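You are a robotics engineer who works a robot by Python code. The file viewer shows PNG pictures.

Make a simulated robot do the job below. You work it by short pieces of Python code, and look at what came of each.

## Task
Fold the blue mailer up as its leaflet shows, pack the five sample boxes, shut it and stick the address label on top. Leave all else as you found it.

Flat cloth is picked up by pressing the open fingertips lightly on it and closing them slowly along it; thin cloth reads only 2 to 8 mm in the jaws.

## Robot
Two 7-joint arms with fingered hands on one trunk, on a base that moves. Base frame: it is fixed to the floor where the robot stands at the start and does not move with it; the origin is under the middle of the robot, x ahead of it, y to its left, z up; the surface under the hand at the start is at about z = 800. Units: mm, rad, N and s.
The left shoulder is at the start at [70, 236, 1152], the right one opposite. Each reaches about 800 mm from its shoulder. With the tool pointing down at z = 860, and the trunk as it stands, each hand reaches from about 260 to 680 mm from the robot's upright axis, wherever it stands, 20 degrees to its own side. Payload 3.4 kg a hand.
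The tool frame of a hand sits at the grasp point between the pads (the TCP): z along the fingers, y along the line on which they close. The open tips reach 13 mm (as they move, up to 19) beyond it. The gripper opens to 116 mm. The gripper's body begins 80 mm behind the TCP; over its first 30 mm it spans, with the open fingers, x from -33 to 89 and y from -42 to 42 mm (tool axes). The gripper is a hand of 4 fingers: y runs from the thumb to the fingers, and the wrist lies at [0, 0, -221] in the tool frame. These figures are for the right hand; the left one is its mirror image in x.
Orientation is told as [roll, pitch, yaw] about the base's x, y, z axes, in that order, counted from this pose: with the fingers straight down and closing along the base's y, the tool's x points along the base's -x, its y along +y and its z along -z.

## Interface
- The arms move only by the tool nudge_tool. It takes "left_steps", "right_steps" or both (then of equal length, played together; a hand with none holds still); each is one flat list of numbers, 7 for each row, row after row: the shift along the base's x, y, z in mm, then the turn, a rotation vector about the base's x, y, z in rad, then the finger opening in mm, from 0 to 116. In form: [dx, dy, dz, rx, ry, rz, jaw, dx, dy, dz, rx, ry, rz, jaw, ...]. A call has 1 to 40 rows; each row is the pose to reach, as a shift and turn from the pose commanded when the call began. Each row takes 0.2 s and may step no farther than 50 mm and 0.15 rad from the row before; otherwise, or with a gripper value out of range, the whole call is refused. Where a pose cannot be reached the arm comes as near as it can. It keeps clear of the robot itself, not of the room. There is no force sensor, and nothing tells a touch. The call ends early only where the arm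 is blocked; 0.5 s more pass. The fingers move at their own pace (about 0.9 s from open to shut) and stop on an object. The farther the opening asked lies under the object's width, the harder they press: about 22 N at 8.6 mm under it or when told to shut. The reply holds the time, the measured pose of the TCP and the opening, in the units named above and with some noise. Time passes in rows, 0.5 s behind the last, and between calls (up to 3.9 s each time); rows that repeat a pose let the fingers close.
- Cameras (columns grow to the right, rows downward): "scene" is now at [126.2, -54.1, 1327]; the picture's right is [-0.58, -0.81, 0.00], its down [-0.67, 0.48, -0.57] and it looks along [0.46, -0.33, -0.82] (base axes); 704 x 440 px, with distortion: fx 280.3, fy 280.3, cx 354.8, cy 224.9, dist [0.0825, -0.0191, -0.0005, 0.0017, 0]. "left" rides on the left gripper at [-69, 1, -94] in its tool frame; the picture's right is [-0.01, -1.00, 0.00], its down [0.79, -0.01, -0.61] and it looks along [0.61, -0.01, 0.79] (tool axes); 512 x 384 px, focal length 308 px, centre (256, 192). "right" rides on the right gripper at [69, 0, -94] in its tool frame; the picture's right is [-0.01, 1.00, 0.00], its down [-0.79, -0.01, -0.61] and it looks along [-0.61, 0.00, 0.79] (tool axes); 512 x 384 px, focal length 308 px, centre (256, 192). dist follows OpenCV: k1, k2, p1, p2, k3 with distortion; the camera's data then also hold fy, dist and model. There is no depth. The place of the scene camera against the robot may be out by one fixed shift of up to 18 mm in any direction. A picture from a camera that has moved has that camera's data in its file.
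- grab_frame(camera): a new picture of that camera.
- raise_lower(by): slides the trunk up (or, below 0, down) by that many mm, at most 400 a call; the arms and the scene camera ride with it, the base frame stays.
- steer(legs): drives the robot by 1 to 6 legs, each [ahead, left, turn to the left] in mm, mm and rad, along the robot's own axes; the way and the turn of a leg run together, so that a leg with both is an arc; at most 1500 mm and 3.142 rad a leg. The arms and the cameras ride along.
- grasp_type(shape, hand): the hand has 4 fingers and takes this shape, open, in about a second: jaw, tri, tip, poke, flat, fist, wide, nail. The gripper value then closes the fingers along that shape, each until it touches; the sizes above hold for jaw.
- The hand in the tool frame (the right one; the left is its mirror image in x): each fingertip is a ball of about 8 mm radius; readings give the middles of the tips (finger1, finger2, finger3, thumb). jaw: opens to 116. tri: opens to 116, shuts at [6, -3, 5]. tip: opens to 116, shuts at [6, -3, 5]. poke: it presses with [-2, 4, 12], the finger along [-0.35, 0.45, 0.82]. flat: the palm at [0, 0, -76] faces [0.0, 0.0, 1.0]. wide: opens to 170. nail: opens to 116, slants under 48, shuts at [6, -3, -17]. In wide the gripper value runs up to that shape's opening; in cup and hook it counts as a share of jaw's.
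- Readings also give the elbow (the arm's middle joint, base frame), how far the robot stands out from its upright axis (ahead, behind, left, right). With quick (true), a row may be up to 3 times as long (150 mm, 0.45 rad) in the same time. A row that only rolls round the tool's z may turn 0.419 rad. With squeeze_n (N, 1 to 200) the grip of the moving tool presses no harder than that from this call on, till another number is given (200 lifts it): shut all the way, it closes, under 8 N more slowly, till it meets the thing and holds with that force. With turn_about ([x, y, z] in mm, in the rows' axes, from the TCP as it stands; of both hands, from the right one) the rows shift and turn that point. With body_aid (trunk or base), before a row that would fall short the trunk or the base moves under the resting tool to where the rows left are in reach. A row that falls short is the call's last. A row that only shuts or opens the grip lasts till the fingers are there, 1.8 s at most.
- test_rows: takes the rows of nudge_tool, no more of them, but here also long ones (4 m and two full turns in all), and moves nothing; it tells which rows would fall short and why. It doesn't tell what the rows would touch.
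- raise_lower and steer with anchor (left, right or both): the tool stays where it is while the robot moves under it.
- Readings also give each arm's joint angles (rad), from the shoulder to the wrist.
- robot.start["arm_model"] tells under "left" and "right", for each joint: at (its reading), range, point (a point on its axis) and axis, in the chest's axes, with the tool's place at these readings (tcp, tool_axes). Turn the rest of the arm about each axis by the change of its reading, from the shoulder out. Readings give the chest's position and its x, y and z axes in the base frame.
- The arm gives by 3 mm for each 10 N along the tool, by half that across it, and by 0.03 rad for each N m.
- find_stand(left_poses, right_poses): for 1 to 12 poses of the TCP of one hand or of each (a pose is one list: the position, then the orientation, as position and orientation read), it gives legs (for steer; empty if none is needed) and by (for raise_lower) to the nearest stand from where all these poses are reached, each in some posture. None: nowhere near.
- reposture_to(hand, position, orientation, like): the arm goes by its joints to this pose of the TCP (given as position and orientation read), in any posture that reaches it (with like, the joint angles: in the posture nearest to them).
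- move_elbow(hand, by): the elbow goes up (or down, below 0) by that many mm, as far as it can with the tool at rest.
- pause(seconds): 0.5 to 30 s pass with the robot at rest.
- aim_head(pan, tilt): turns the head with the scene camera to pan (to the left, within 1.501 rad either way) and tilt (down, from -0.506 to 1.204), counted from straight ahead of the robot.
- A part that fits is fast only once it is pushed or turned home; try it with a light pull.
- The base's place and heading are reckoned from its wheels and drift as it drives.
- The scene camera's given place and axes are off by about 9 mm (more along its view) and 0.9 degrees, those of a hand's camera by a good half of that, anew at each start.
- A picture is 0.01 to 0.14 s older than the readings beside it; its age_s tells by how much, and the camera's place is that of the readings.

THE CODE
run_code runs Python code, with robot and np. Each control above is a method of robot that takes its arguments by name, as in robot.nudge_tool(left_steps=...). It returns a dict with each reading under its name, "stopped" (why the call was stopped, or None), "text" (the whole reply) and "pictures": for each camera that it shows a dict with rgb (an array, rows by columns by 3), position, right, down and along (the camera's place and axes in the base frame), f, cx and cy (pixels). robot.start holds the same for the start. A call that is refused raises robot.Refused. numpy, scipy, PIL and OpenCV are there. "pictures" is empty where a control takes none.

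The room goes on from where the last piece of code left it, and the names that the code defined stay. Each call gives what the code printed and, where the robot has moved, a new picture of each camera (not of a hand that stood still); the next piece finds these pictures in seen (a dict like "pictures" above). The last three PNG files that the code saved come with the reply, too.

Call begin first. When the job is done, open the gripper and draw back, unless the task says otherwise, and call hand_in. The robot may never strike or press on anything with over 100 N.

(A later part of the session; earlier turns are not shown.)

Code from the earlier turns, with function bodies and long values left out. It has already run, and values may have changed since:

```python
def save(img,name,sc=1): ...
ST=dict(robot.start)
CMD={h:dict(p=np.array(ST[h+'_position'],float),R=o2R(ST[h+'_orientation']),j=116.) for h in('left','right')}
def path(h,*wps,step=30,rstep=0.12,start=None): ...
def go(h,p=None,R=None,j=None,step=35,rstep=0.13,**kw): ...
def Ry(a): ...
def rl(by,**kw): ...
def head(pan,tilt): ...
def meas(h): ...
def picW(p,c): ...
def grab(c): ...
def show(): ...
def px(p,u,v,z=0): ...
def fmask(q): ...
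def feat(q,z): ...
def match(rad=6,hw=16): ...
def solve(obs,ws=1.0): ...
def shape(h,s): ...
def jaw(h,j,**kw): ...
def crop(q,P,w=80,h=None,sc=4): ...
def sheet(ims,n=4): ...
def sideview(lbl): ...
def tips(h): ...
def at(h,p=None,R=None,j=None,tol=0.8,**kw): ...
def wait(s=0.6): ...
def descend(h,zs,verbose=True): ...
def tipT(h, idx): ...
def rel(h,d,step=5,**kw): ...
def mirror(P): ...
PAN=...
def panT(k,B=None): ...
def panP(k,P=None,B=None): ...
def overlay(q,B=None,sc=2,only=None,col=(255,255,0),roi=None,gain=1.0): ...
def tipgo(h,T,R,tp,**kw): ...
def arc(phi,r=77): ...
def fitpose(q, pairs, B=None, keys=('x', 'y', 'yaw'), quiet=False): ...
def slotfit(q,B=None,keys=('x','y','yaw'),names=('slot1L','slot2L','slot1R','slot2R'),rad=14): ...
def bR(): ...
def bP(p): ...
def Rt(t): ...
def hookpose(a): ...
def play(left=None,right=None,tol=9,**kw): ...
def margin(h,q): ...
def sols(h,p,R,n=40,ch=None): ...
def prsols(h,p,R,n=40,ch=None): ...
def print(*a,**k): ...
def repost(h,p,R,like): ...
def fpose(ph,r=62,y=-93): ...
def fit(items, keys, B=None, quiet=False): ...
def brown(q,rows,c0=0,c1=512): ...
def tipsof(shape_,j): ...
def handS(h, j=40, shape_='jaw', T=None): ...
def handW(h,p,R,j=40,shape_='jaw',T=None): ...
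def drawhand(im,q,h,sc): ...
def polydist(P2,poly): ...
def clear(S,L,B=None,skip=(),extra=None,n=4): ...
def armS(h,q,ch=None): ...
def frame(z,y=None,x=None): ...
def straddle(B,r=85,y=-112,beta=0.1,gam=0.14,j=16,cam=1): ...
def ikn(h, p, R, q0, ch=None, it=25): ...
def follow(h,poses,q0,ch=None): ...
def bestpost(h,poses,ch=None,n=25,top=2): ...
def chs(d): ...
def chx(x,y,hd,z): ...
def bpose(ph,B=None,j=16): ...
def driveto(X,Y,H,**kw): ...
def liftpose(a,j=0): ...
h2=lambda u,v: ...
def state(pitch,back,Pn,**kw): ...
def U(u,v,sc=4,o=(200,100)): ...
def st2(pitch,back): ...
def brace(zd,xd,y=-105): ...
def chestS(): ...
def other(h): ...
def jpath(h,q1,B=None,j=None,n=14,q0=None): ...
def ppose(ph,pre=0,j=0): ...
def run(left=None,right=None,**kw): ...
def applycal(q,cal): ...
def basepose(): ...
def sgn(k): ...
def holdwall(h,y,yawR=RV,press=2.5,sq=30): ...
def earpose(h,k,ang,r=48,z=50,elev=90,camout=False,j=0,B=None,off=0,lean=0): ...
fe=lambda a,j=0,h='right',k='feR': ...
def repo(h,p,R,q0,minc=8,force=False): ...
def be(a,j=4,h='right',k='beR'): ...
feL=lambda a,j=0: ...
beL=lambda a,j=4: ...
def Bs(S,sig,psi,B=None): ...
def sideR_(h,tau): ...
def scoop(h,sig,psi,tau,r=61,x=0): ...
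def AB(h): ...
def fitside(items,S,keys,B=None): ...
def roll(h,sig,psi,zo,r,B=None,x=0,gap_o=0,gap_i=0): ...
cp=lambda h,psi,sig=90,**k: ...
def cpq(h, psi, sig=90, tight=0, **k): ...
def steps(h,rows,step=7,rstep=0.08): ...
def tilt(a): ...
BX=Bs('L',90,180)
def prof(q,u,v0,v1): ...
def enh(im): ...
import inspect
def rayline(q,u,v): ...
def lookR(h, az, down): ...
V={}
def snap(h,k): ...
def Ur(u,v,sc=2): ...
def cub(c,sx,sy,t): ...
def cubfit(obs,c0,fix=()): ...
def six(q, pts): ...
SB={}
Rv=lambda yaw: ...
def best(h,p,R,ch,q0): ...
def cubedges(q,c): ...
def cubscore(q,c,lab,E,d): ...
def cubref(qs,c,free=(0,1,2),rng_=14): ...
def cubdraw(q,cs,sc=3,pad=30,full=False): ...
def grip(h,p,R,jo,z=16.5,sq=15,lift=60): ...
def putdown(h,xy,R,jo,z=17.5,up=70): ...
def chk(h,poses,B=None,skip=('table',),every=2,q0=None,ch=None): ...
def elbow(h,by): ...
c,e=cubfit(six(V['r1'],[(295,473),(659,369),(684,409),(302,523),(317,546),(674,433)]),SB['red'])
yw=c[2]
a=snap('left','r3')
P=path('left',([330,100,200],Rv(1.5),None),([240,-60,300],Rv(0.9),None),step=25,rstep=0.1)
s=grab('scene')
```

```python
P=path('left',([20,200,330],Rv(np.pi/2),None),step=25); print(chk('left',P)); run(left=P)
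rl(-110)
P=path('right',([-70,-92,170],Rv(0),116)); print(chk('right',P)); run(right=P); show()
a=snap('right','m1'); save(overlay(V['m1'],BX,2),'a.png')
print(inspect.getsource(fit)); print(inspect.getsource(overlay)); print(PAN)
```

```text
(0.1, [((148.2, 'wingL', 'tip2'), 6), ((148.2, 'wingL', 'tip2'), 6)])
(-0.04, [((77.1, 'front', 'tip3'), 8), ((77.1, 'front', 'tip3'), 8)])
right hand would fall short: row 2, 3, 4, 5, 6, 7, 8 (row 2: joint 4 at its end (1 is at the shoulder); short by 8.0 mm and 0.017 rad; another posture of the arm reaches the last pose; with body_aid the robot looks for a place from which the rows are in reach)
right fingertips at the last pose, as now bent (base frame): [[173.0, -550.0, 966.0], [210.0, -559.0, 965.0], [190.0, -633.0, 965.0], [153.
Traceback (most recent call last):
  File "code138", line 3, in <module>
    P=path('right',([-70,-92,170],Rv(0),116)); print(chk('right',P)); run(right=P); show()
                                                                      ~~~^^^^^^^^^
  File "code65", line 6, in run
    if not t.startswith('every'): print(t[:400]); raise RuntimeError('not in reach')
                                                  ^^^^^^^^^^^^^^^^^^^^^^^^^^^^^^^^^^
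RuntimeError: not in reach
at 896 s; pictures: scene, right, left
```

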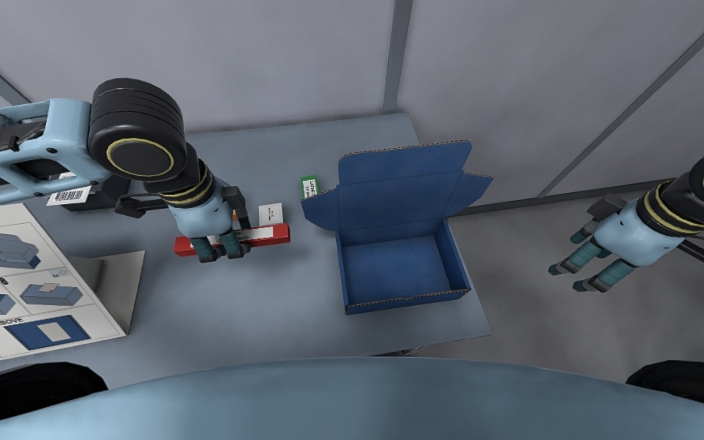

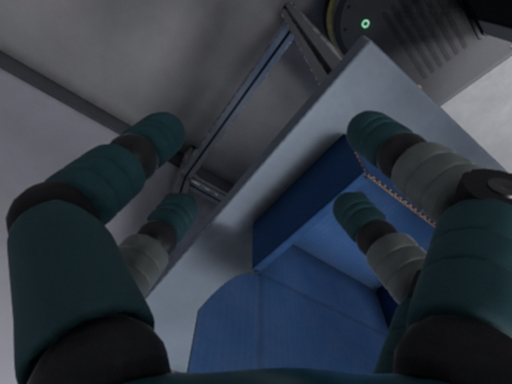

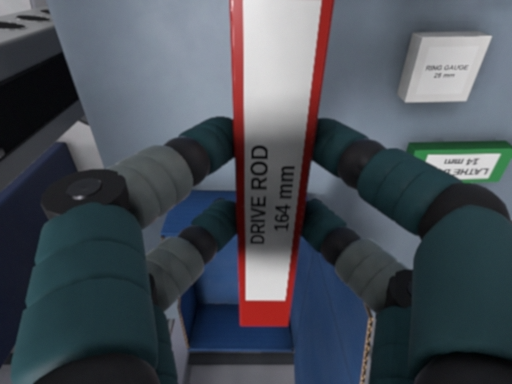

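```python
P=path('right',([-10,-320,230],Rv(np.pi/2),116)); print(chk('right',P)); run(right=P)
P=path('left',([-10,40,190],Rv(np.pi/2),None)); print(chk('left',P)); run(left=P)
a=snap('right','m1'); a=snap('left','m2'); save(overlay(V['m1'],BX,2),'a.png'); save(overlay(V['m2'],BX,2),'b.png')
print(PAN)
```

```text
(0.11, [((31.3, 'wingR', 'tip2'), 7), ((45.3, 'wingR', 'tip2'), 6)])
(0.11, [((41.0, 'wingL', 'prox2'), 4), ((43.0, 'wingL', 'prox2'), 2)])
{'base': [(-82, -125.5), (82, -125.5), (82, 125.5), (-82, 125.5)], 'front': [(-82, -123), (-159, -123), (-159, 123), (-82, 123)], 'back': [(82, -123), (161, -123), (161, 123), (82, 123)], 'lid': [(161, -114.5), (320, -114.5), (320, 114.5), (161, 114.5)], 'tuck': [(320, -110), (372, -110), (386, -104), (392, -90), (392, 90), (386, 104), (372, 110), (320, 110)], 'wingL': [(163, 114.5), (166, 128), (178, 146), (202, 165), (232, 184), (289, 184), (312, 114.5)], 'feL': [(-84, 123), (-84, 195), (-89, 200), (-141, 200), (-153, 175), (-157, 123)], 'beL': [(84, 123), (84, 195), (89, 200), (142, 200), (155, 175), (159, 123)], 'sideL': [(-82, 125.5), (-82, 204), (82, 204), (82, 125.5)], 'stripL': [(-78, 204), (-78, 211), (78, 211), (78, 204)], 'innerL': [(-78, 211), (-76, 287), (-58, 287), (-58, 292), (-28, 292), (-28, 287), (28, 287), (28, 292), (58, 292), (58, 287), (76, 287), (78, 211)], 'slot1L': [(26, 117.5), (59, 117.5), (59, 122.5), (26, 122.5)], 'slot2L': [(-26, 117.5), (-59, 117.5), (-59, 122.5), (-26, 122.5)], 'wingR': [(163, -114.5), (166, -128), (178, -146), (202, -165), (232, -184), (289, -184), (312, -114.5)], 'feR': [(-84, -123), (-84, -195), (-89, -200), (-141, -200), (-153, -175), (-157, -123)], 'beR': [(84, -123), (84, -195), (89, -200), (142, -200), (155, -175), (159, -123)], 'sideR': [(-82, -125.5), (-82, -204),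 (82, -204), (82, -125.5)], 'stripR': [(-78, -204), (-78, -211), (78, -211), (78, -204)], 'innerR': [(-78, -211), (-76, -287), (-58, -287), (-58, -292), (-28, -292), (-28, -287), (28, -287), (28, -292), (58, -292), (58, -287), (76, -287), (78, -211)], 'slot1R': [(26, -117.5), (59, -117.5), (59, -122.5), (26, -122.5)], 'slot2R': [(-26, -117.5), (-59, -117.5), (-59, -122.5), (-26, -122.5)]}
at 902 s; pictures: scene, right, left, a.png, b.png
```

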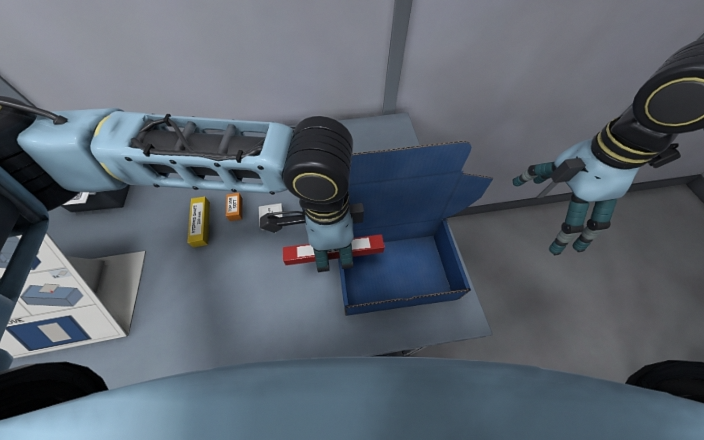

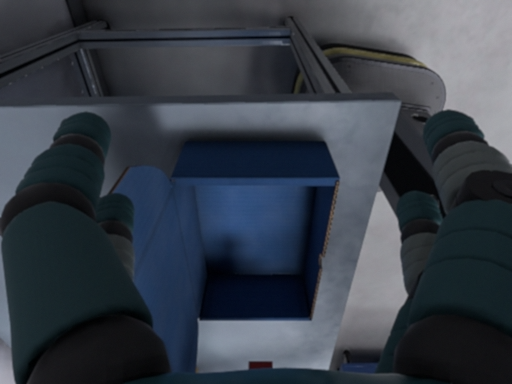

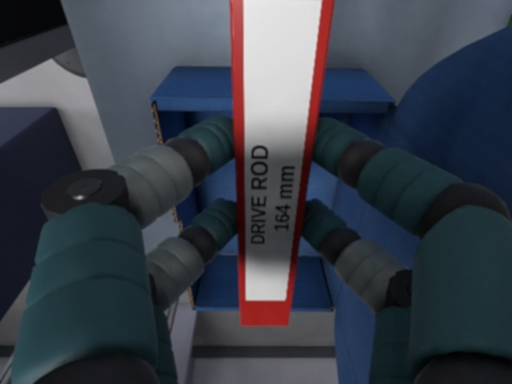

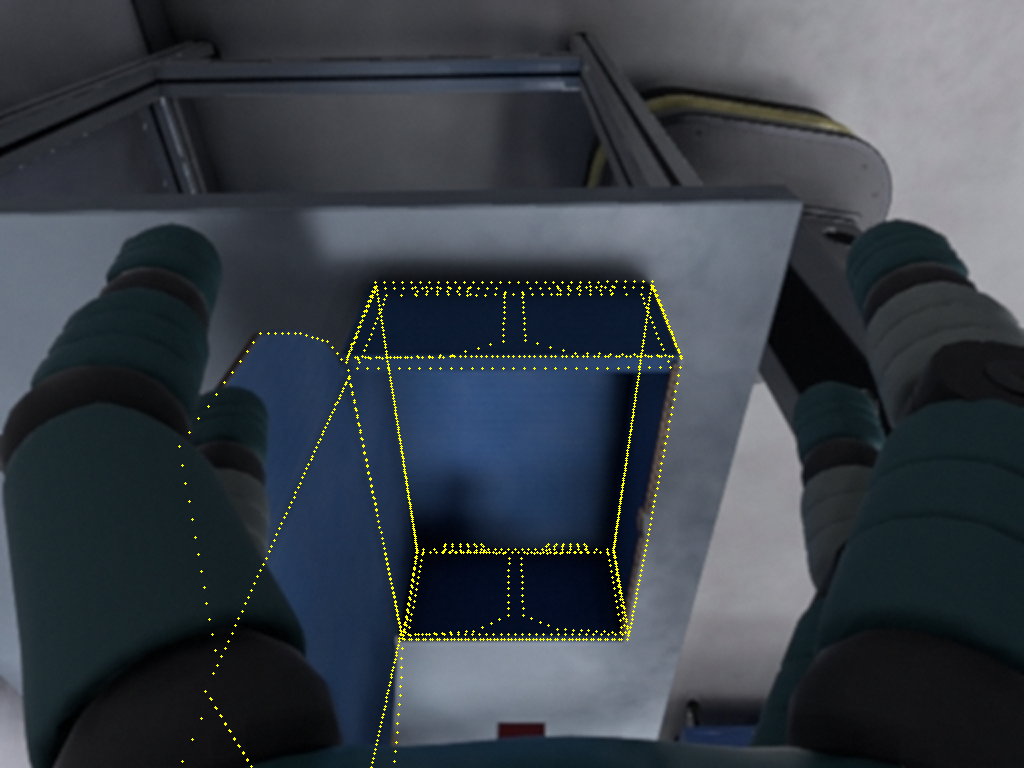

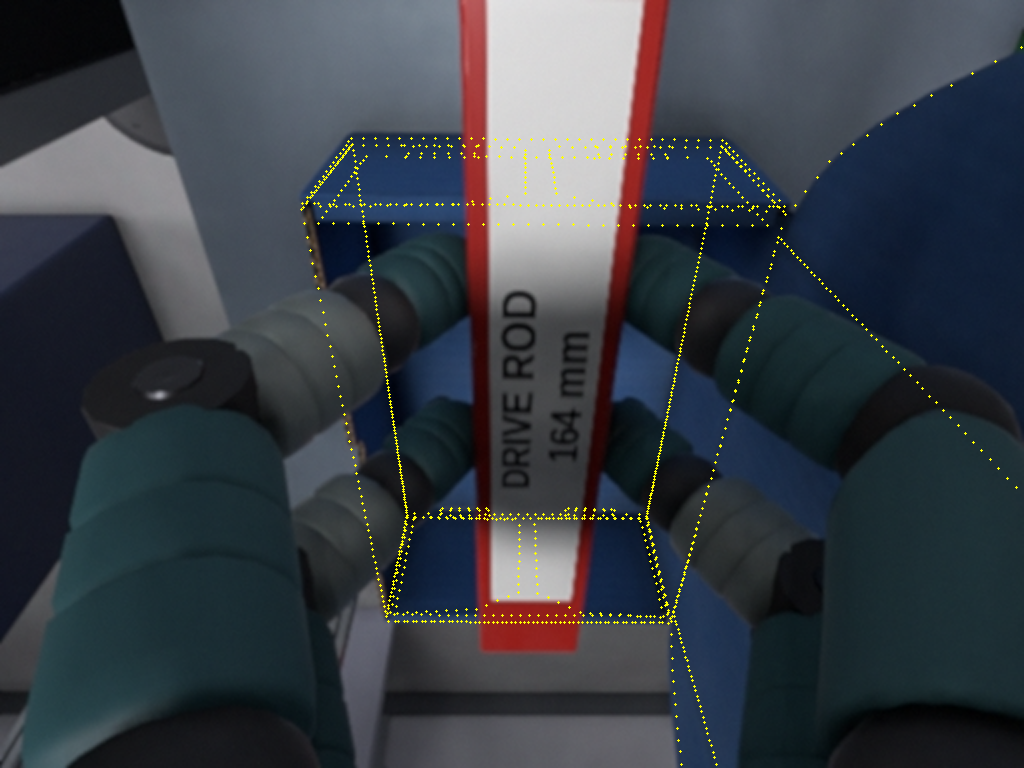

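```python
BX.update(x=-3.5,y=-91.5)
T=bP([10,0,0])
P=path('left',(T+[0,0,140],None,None),(T+[0,0,40],None,None),step=22); print(chk('left',P,skip=('table','base'))); run(left=P)
putdown('left',T,Rv(np.pi/2),36,z=20.3,up=0.1); print(ST['left_width'])
rel('left',[0,0,30],step=10); rel('left',[-15,0,75],step=20)
a=snap('right','m1'); b=snap('left','m2'); save(np.hstack([enh(a),b]),'a.png',1); show()
```

```text
(0.37, [((21.9, 'back', 'prox2'), 11), ((22.7, 'lid', 'prox2'), 10)])
set [  6.3 -93.4  19.7]
36.8
left p [ -9.1 -91.1 123.7] o [0.001 0.002 1.566] w 36.9 jaw err [-0.6  0.5 -1.6] [-0.002  0.001 -0.005] q [1.251, 0.023, -1.663, 1.62, 1.244, -1.489, -1.37] elb [ 23. 211. 377.]
right p [ -11.7 -319.2  231.6] o [-0.001  0.001  1.569] w 115.5 jaw err [-1.7  0.8  1.6] [-0.001 -0.001 -0.002] q [1.211, 1.442, -1.246, 2.211, 1.51, -1.571, -2.527] elb [-276. -467.  457.]
t 913.0 base [-38.9, -390.9, -0.416] chest [-331.   48.  467.]
at 913 s; pictures: scene, left, a.png
```

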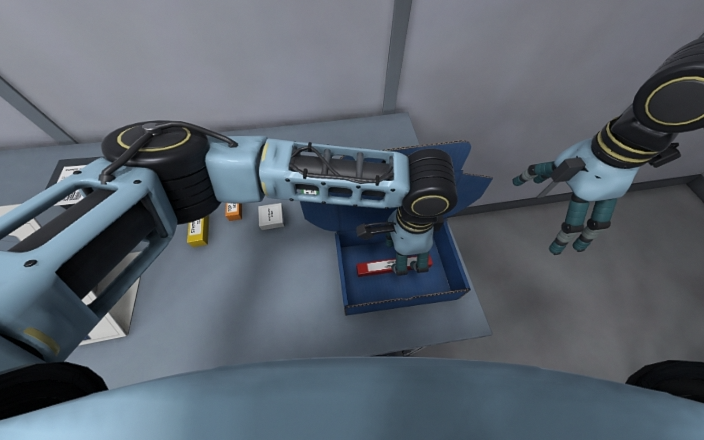

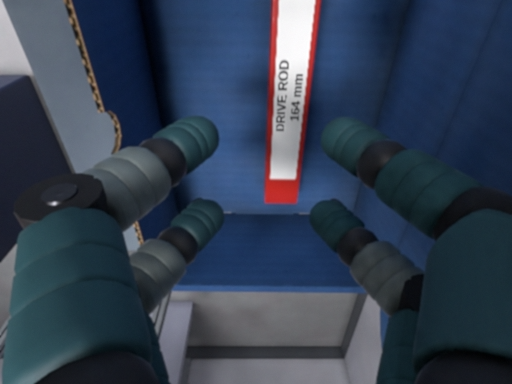

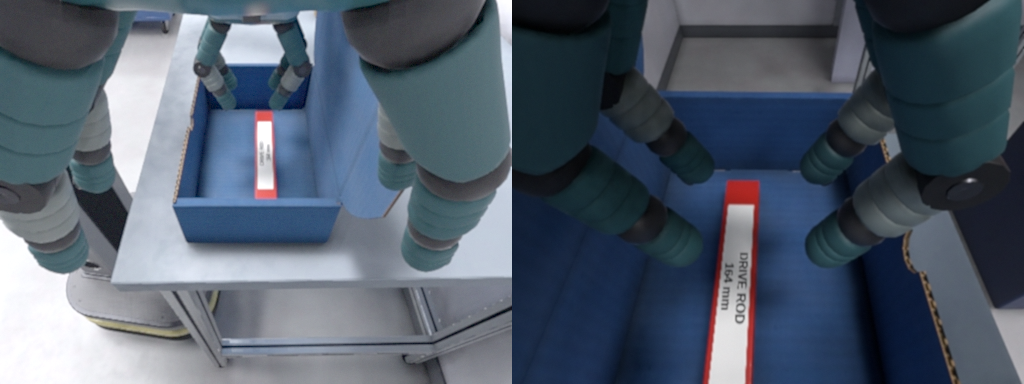

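```python
Rp=Ry(-np.radians(5))@Rv(np.pi); print((Rp@[0,0,1]).round(2))
A=bP([-36,0,21.5]); Bp=bP([26,0,21.5])
P=path('left',(A+[0,0,105],Rp,70),(A,None,None),step=20); P2=path('left',(Bp,None,None),step=6,start=P[-1]); print(chk('left',P+P2,skip=('table','base')))
run(left=P[:-2]); at('left',A+[0,0,12]); go('left',CMD['left']['p']+[0,0,-12],step=6); print(np.round(tips('left'),1))
rel('left',[50,0,0],step=5); print(np.round(tips('left'),1))
a=snap('right','m1'); b=snap('left','m2'); save(np.hstack([enh(a),b]),'a.png',1.5); show()
```

```text
[ 0.09  0.   -1.  ]
(0.36, [((13.4, 'front', 'prox3'), 18), ((15.2, 'lid', 'box'), 30)])
[[ -59.7 -134.1   14.8]
 [ -21.7 -135.6   18. ]
 [ -20.7  -48.9   19.1]
 [ -57.3  -49.3   14.7]]
[[  -9.7 -133.5   15.5]
 [  28.3 -135.    18.7]
 [  29.6  -48.6   17.9]
 [  -7.3  -48.7   15.4]]
left p [  9.6 -91.3  21.3] o [-0.001  0.09   3.134] w 69.3 jaw err [-0.9  0.  -0.2] [ 0.001 -0.003 -0.008] q [0.979, -0.021, -1.682, 1.389, 0.906, -1.4, 0.087] elb [-10. 205. 311.]
right p [ -11.9 -319.2  231.7] o [-0.001  0.001  1.569] w 115.5 jaw err [-1.9  0.8  1.7] [-0.001 -0.001 -0.002] q [1.215, 1.44, -1.243, 2.21, 1.513, -1.576, -2.527] elb [-281. -468.  453.]
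t 923.0 base [-38.9, -390.9, -0.416] chest [-330.   48.  466.]
at 923 s; pictures: scene, left, a.png
```

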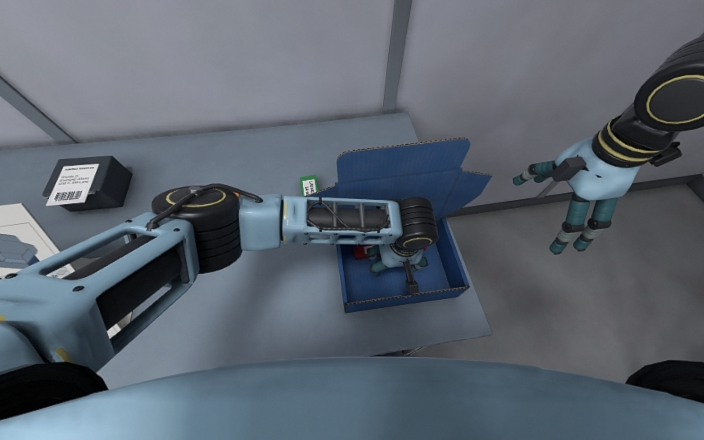

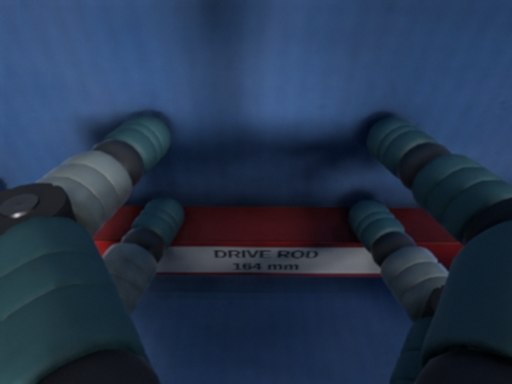

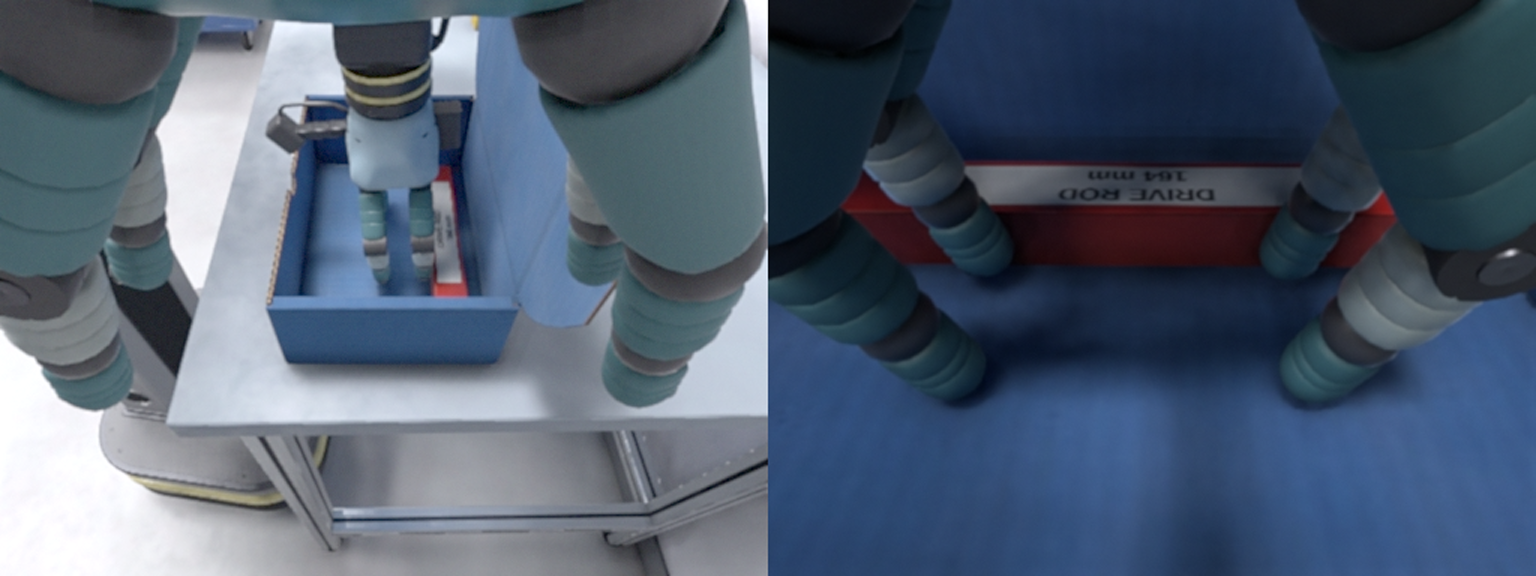

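```python
rel('left',[13,0,0],step=4); rel('left',[-10,0,4],step=10)
go('left',bP([-25,0,150]),Rv(np.pi),116,step=22)
a=snap('right','m1'); b=snap('left','m2'); save(overlay(V['m1'],BX,2,only=['base','front','back','sideL','sideR','stripL','stripR','lid']),'a.png'); save(overlay(V['m2'],BX,2,only=['base','front','back','sideL','sideR','stripL','stripR','lid'],gain=1.5),'b.png')
```

```text
at 928 s; pictures: scene, left, a.png, b.png
```

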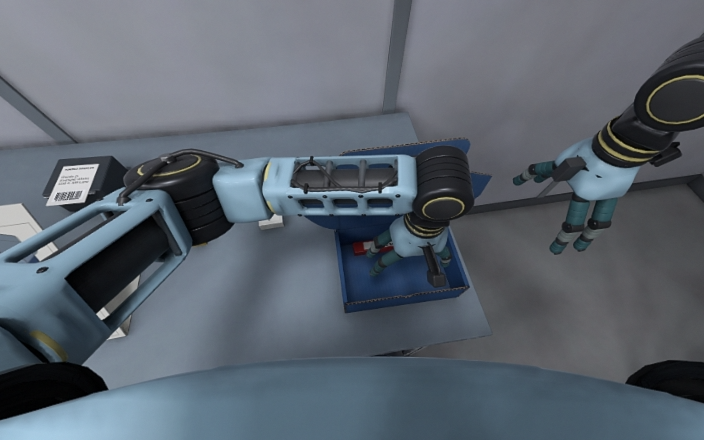

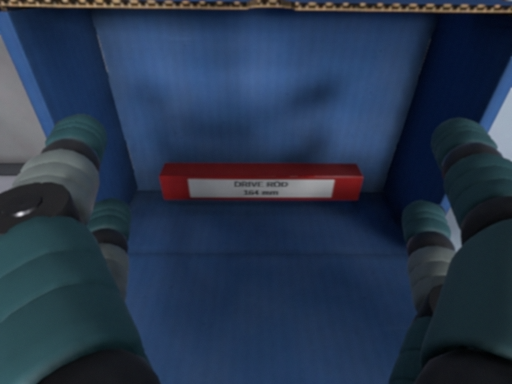

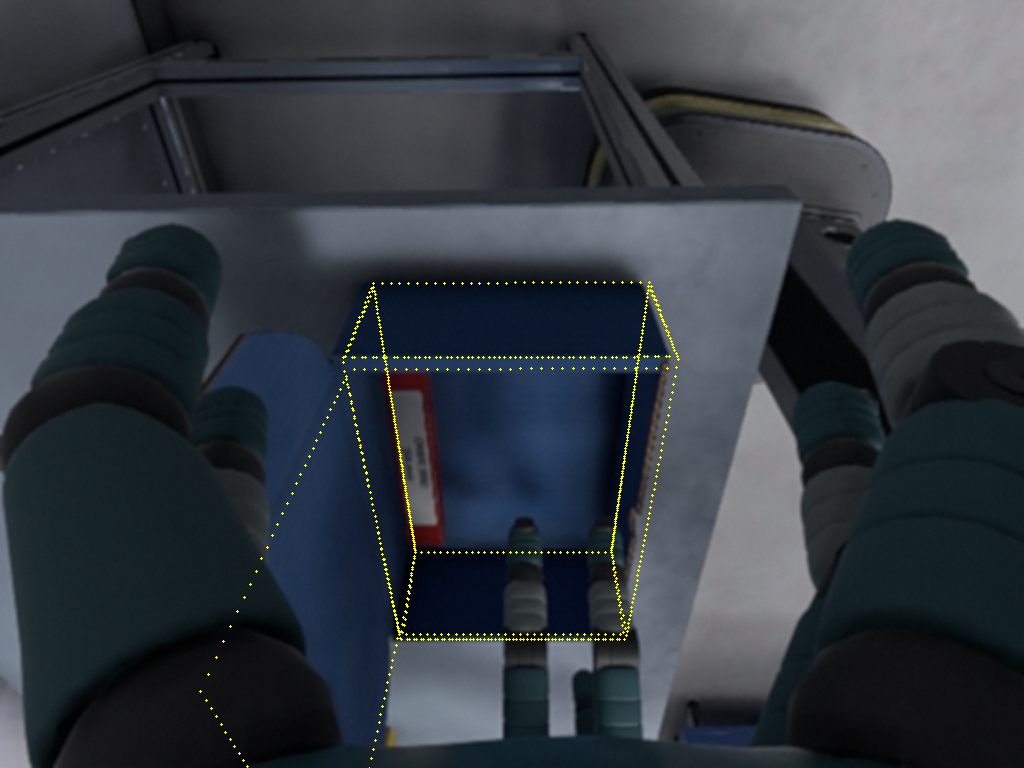

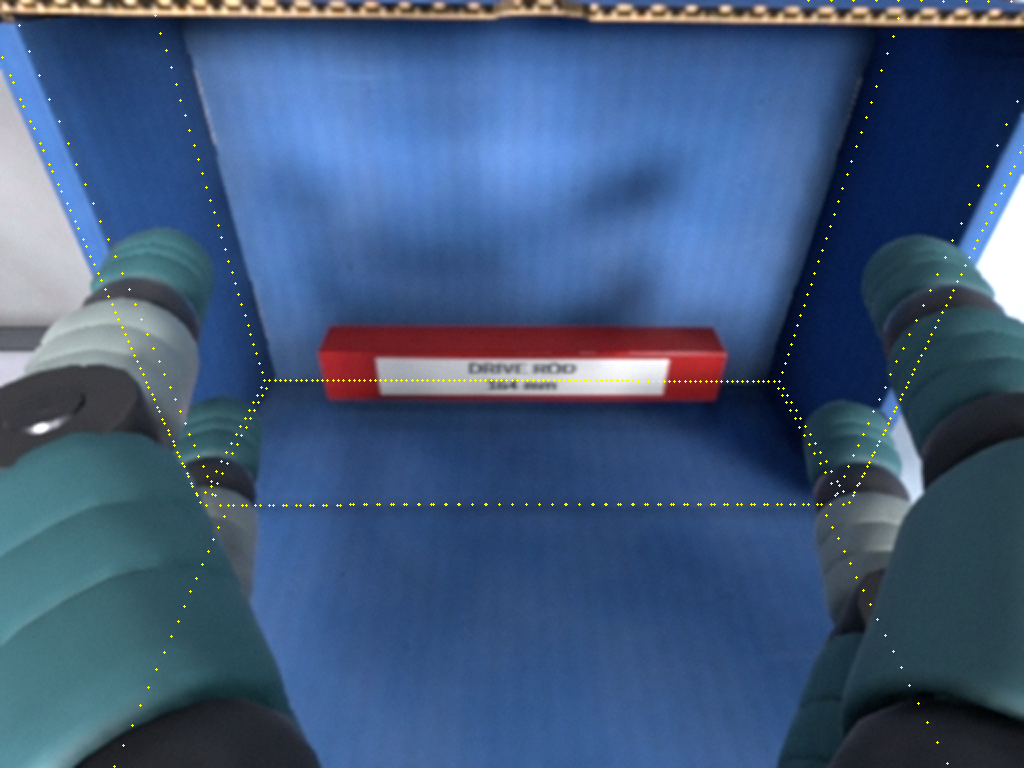

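```python
q=V['m2']; print('red front',px(q,165,163,3).round(1),px(q,356,164,3).round(1),'front top edge',px(q,150,5,79).round(1),px(q,420,7,79).round(1))
q=V['m1']; print('right cam',px(q,183,141,0).round(1),px(q,323,141,0).round(1))
BX.update(x=0.0)
g=SB['green']
P=path('left',([-20,150,150],None,None),([g[0]-60,g[1]+110,130],None,None),([g[0]-15,g[1]+5,110],None,70),step=28); print(chk('left',P)); run(left=P)
a=snap('left','g5'); c=cubref(V['g5'],g,rng_=18); print(c.round(2)); save(cubdraw(V['g5'],[c],2,full=True),'a.png'); show()
print(chk('left',path('left',([c[0],c[1],90],None,62),([c[0],c[1],15],None,None))))
```

```text
red front [  46.5 -179.1    3. ] [48.  -5.2  3. ] front top edge [ -84.7 -145.    79. ] [-83.8 -21.7  79. ]
right cam [  82.1 -216.9    0. ] [ -85.  -215.6    0. ]
(0.1, [((6.8, 'wingL', 'dist1'), 12), ((22.3, 'wingL', 'prox0'), 14)])
[242.23  84.98   0.03 109.56  45.09  17.18]
left p [230.3  74.  107.7] o [-0.005 -0.001  3.134] w 70.1 jaw err [ 0.3 -1.  -2.3] [ 0.005  0.001 -0.008] q [1.194, 0.353, -1.398, 1.161, 1.227, -1.466, -0.63] elb [ 29. 303. 370.]
right p [ -11.7 -319.2  231.6] o [-0.001  0.001  1.569] w 115.5 jaw err [-1.7  0.8  1.6] [-0.001 -0.001 -0.002] q [1.215, 1.445, -1.243, 2.211, 1.515, -1.574, -2.529] elb [-276. -467.  451.]
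t 933.3 base [-38.9, -390.9, -0.416] chest [-330.   49.  466.]
(0.59, [((55.4, 'wingL', 'cam'), 0), ((58.1, 'wingL', 'cam'), 2)])
at 933 s; pictures: scene, left, a.png
```

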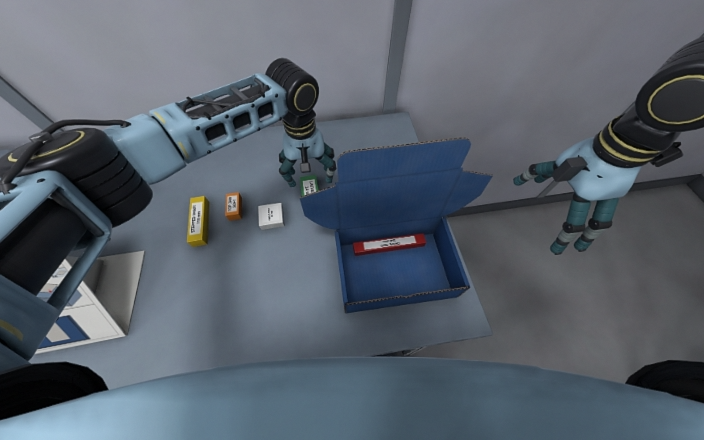

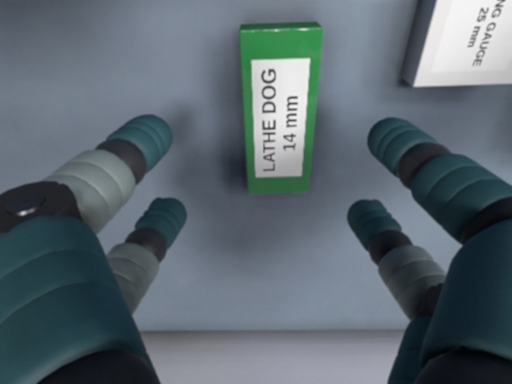

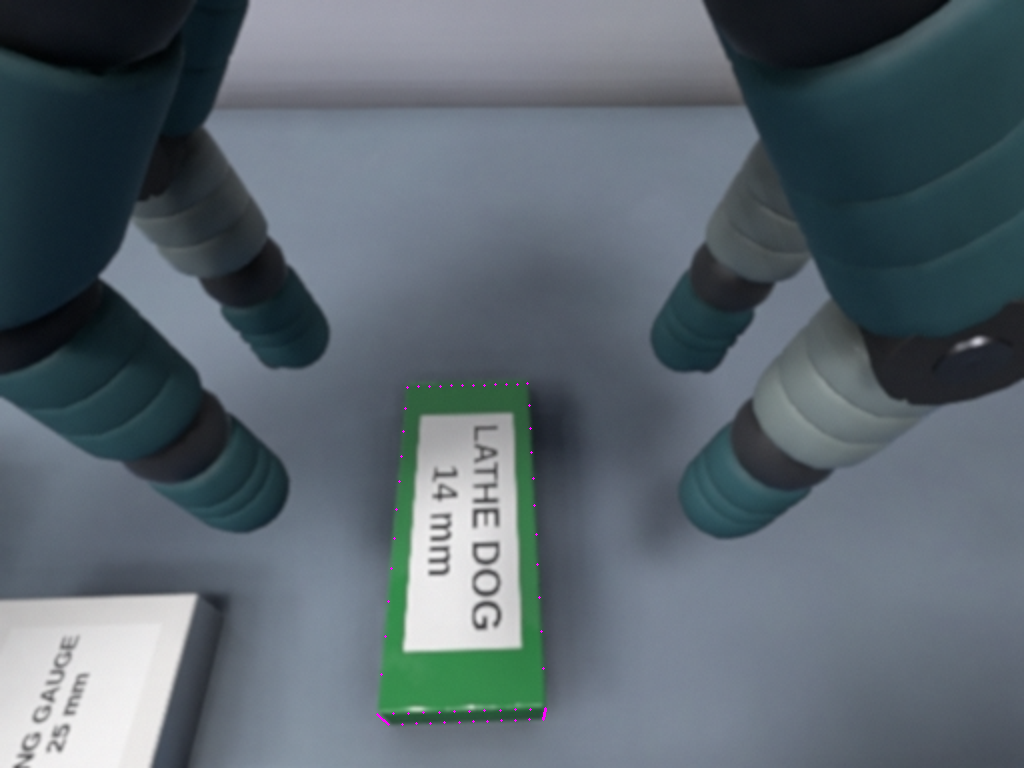

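```python
BX.update(x=-1.5)
def safe(h,P,minc=12,skip=('table','base'),**kw):
    c=chk(h,P,skip=skip,every=1)
    if c[1][0][0][0]<minc: print(c); raise RuntimeError('too tight')
    print('clear',c[0],c[1][0]); return run(**{h:P},**kw)
go('left',[c[0],c[1],80],Rv(np.pi+c[2]),62)
grip('left',c,Rv(np.pi+c[2]),62,z=15.5,sq=15,lift=70); assert 36<ST['left_width']<48
T=bP([-11,-46,0])
safe('left',path('left',([235,200,110],None,None),([-20,200,135],Rv(np.pi),None),(T+[-10,0,135],None,None),(T+[0,0,110],None,None),(T+[0,0,45],None,None),step=25),minc=8)
a=snap('right','m1'); b=snap('left','m2'); save(np.hstack([enh(a),b]),'a.png',1.5); show()
```

```text
down [240.7  86.2  13.9]
width 40.3 [[222.4, 57.7, 8.4], [260.5, 58.2, 8.5], [259.4, 114.8, 8.5], [222.8, 112.5, 9.7]]
clear 0.05 ((21.8, 'innerR', 'prox0'), 34)
left p [ -15.6 -138.    44.9] o [-0.002  0.001  3.134] w 40.2 jaw err [-2.9 -0.5 -0.1] [ 0.002 -0.001 -0.008] q [0.967, -0.176, -1.604, 1.253, 0.977, -1.466, 0.047] elb [-23. 165. 315.]
right p [ -10.1 -318.7  229.7] o [-0.001  0.001  1.569] w 115.5 jaw err [-0.1  1.3 -0.3] [-0.001 -0.001 -0.002] q [1.215, 1.44, -1.243, 2.211, 1.513, -1.576, -2.525] elb [-280. -467.  453.]
t 949.1 base [-38.9, -390.9, -0.416] chest [-330.   47.  466.]
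at 949 s; pictures: scene, left, a.png
```

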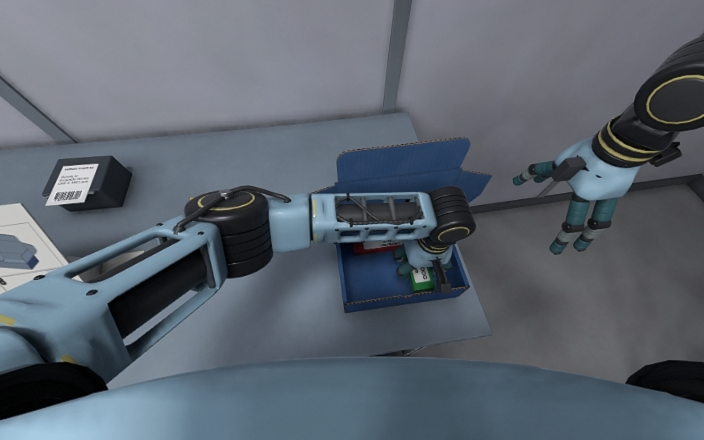

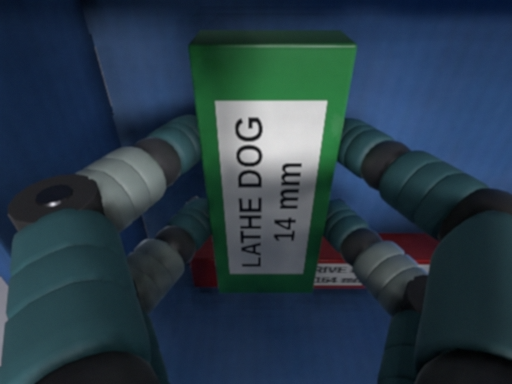

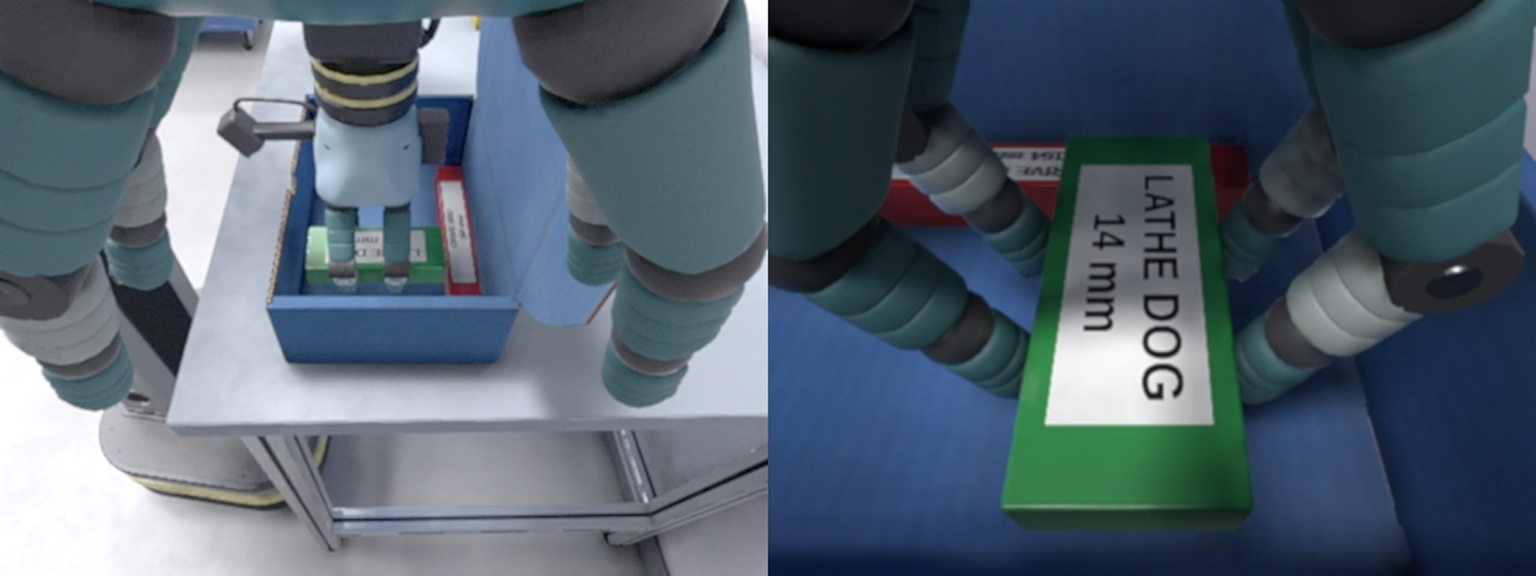

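```python
q=V['m2']; print(px(q,265,291,48.3).round(1),px(q,275,45,48.3).round(1), 'red',px(q,400,235,3).round(1))
p=meas('left')[0]; 
descend('left',[30,22]) if False else None
at('left',[p[0],p[1],30],step=8); at('left',[p[0],p[1],19.5],step=6); print(meas('left')[0].round(1))
rel('left',[8,0,0],step=4); rel('left',[0,0,-2],step=4); print(meas('left')[0].round(1))
jaw('left',54); wait(0.5); rel('left',[0,3,30],step=10); rel('left',[-8,15,80],step=20)
a=snap('right','m1'); b=snap('left','m2'); save(np.hstack([enh(a),b]),'a.png',1.5); show()
```

```text
[  41.1 -137.5   48.3] [ -69.5 -136.8   48.3] red [ 48.  -52.9   3. ]
[ -17.1 -136.7   21.7]
[  -7.6 -137.9   17.5]
left p [ -15.5 -121.   126.2] o [-0.002  0.001  3.134] w 54.0 jaw err [ 0.1 -1.  -1.3] [ 0.002 -0.001 -0.008] q [1.068, -0.089, -1.496, 1.506, 1.058, -1.649, 0.129] elb [ -4. 183. 340.]
right p [ -10.2 -318.6  230. ] o [0.    0.001 1.569] w 115.5 jaw err [-0.2  1.4  0. ] [-0.001  0.    -0.002] q [1.21, 1.44, -1.246, 2.211, 1.508, -1.569, -2.525] elb [-278. -469.  452.]
t 959.0 base [-38.9, -390.9, -0.416] chest [-331.   49.  469.]
at 959 s; pictures: scene, left, a.png
```

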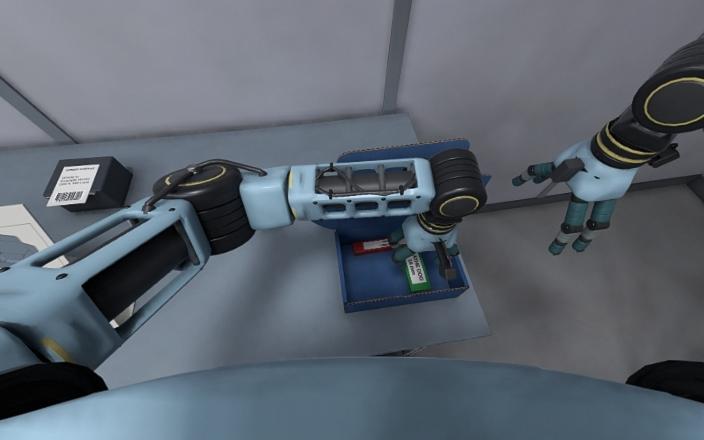

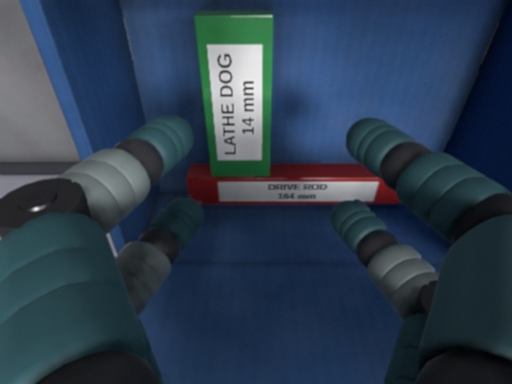

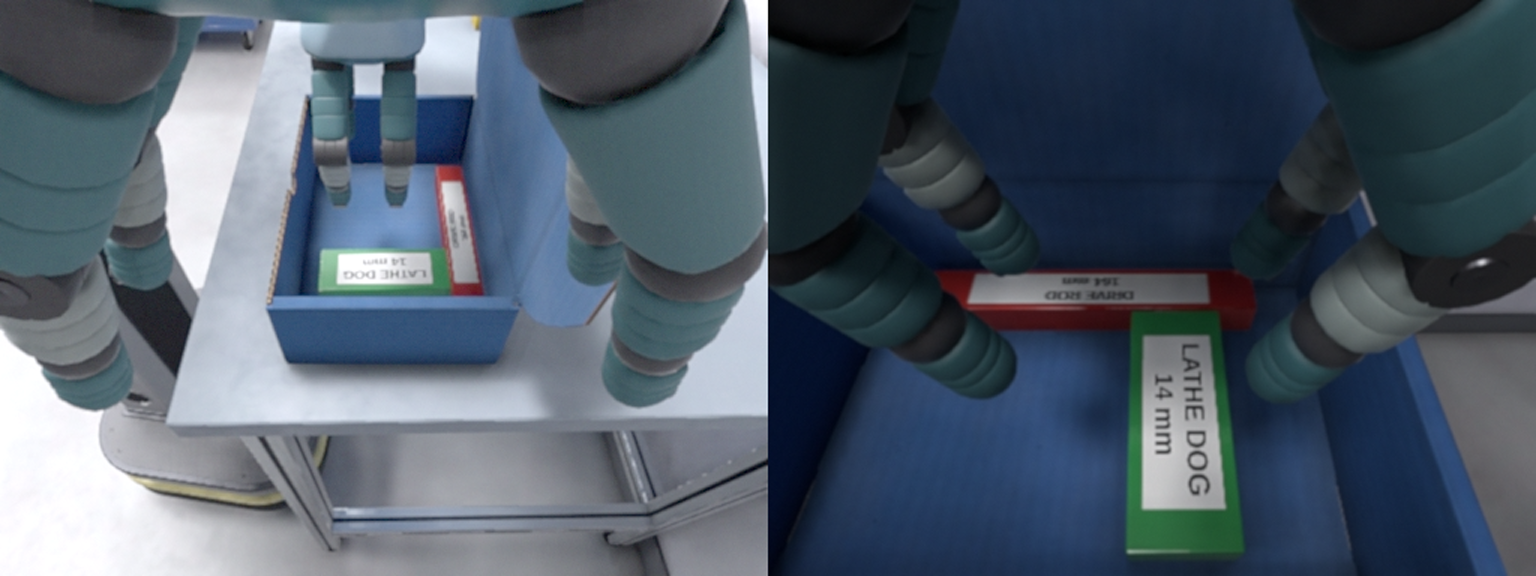

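```python
A=bP([-5,8,18.5])
safe('left',path('left',(A+[0,0,105],Rv(np.pi/2),36),(A+[0,0,14],None,None),step=20),minc=8)
at('left',A+[0,0,12]); go('left',CMD['left']['p']+[0,0,-12],step=6); print(np.round(tips('left'),1))
rel('left',[0,-33,0],step=4); rel('left',[0,10,5],step=10); rel('left',[0,0,110],step=22)
a=snap('right','m1'); b=snap('left','m2'); save(np.hstack([enh(a),b]),'b.png',1)
g=SB['yellow']+[-3,12,0,0,0,0]
safe('left',path('left',([-20,180,150],Rv(2.4),None),([g[0]-10,g[1]-15,135],Rv(np.pi),70),step=28))
a=snap('left','y6'); save(a,'a.png',2); show()
```

```text
clear 0.32 ((16.2, 'front', 'prox0'), 18)
[[ -33.3  -64.6   12.6]
 [ -33.5 -103.3   12.7]
 [  19.  -103.7   12.7]
 [  19.7  -66.3   12.9]]
clear 0.06 ((30.6, 'lid', 'prox2'), 0)
left p [193.6 350.  132.1] o [0.    0.001 3.139] w 71.2 jaw err [-0.4  1.  -2.9] [-0.    -0.001 -0.003] q [1.201, 1.169, -1.456, 1.606, 1.415, -1.347, -0.979] elb [-71. 492. 426.]
right p [ -11.2 -318.6  230.5] o [0.    0.003 1.569] w 115.5 jaw err [-1.2  1.4  0.5] [-0.003  0.    -0.002] q [1.206, 1.442, -1.25, 2.21, 1.504, -1.564, -2.529] elb [-280. -469.  457.]
t 976.3 base [-38.9, -390.9, -0.416] chest [-330.   50.  470.]
at 976 s; pictures: scene, left, b.png, a.png
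```

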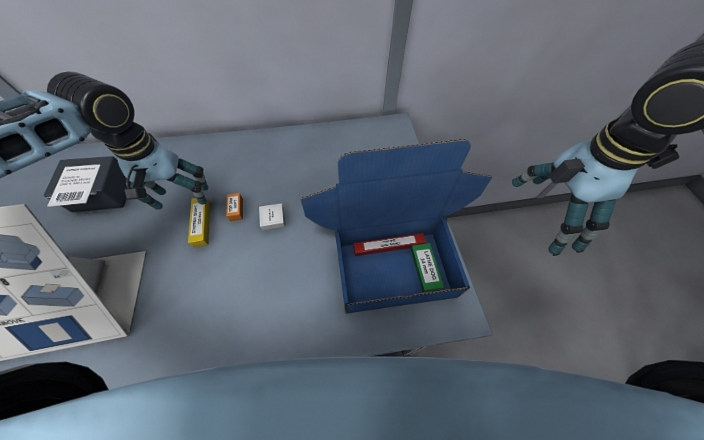

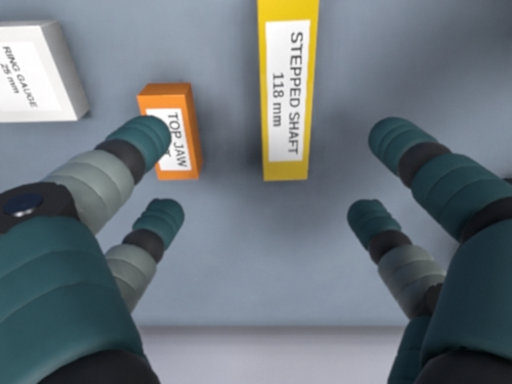

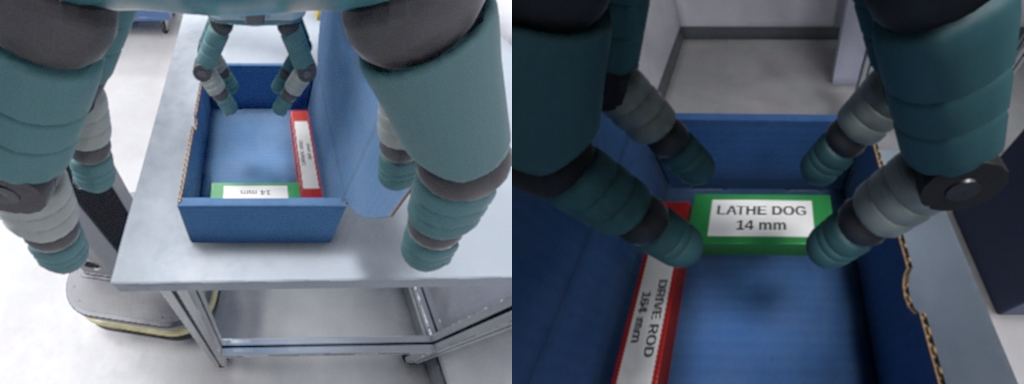

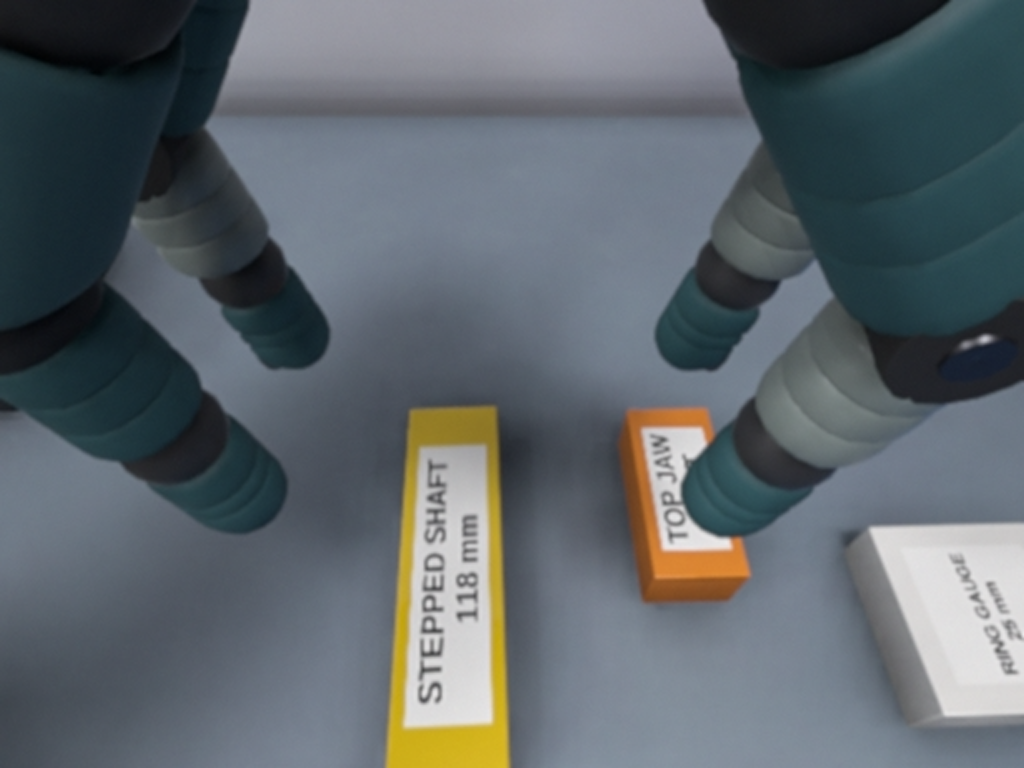

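```python
q=V['y6']; pts=np.array([px(q,*Ur(u,v),29) for u,v in[(410,408),(496,405),(387,767),(510,767)]]); print(pts.round(1))
far=pts[:2].mean(0); d=far-pts[2:].mean(0); d/=np.linalg.norm(d); c=far-63.7*d; yw=np.arctan2(d[1],d[0]); print(c,yw)
q2=V['m2']; print('green',[px(q2,*Ur(u,v,1),20).round(1) for u,v in[(190,194),(320,195),(320,238),(180,236)]])
SB['orange'][:3]=cubref(q,SB['orange']+[-3,12,0,0,0,0])[:3]; print(SB['orange'])
safe('left',path('left',([c[0],c[1],80],Rv(np.pi+yw),50),step=20))
grip('left',c,Rv(np.pi+yw),50,z=20.5,sq=18,lift=80); assert 24<ST['left_width']<34
T=bP([-6,25,0])
safe('left',path('left',([170,290,135],None,None),([-20,200,145],Rv(2.2),None),(T+[-5,0,140],Rv(np.pi/2),None),(T+[0,0,110],None,None),(T+[0,0,55],None,None),step=25,rstep=0.1),minc=8)
a=snap('right','m1'); b=snap('left','m2'); save(np.hstack([enh(a),b]),'a.png',1.5); show()
```

```text
[[261.5 385.2  29. ]
 [262.9 351.8  29. ]
 [142.5 379.6  29. ]
 [142.6 346.2  29. ]]
[198.568 365.534  29.   ] 0.047289127735339186
green [array([  42.8, -190.8,   20. ]), array([ -64.8, -190. ,   20. ]), array([ -59.8, -150. ,   20. ]), array([  45.3, -151.5,   20. ])]
[230.843 283.179   0.02   68.445  32.707  24.018]
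clear 0.69 ((61.3, 'leaflet', 'forearm'), 2)
down [198.6 363.8  21.2]
width 30.8 [[180.0, 341.3, 15.1], [217.3, 342.8, 15.5], [216.2, 387.2, 14.7], [177.2, 384.6, 15.3]]
clear 0.03 ((28.7, 'front', 'prox0'), 29)
left p [ -8.1 -65.7  56.2] o [0.003 0.    1.569] w 30.2 jaw err [-0.7  0.8  1.2] [ 0.     0.003 -0.002] q [1.117, 0.094, -1.726, 1.599, 1.107, -1.398, -1.412] elb [ 16. 234. 343.]
right p [ -10.7 -319.3  231.3] o [0.    0.001 1.569] w 115.5 jaw err [-0.7  0.7  1.3] [-0.001  0.    -0.002] q [1.213, 1.442, -1.244, 2.211, 1.511, -1.573, -2.527] elb [-281. -467.  453.]
t 992.6 base [-38.9, -390.9, -0.416] chest [-331.   49.  467.]
at 993 s; pictures: scene, left, a.png
```

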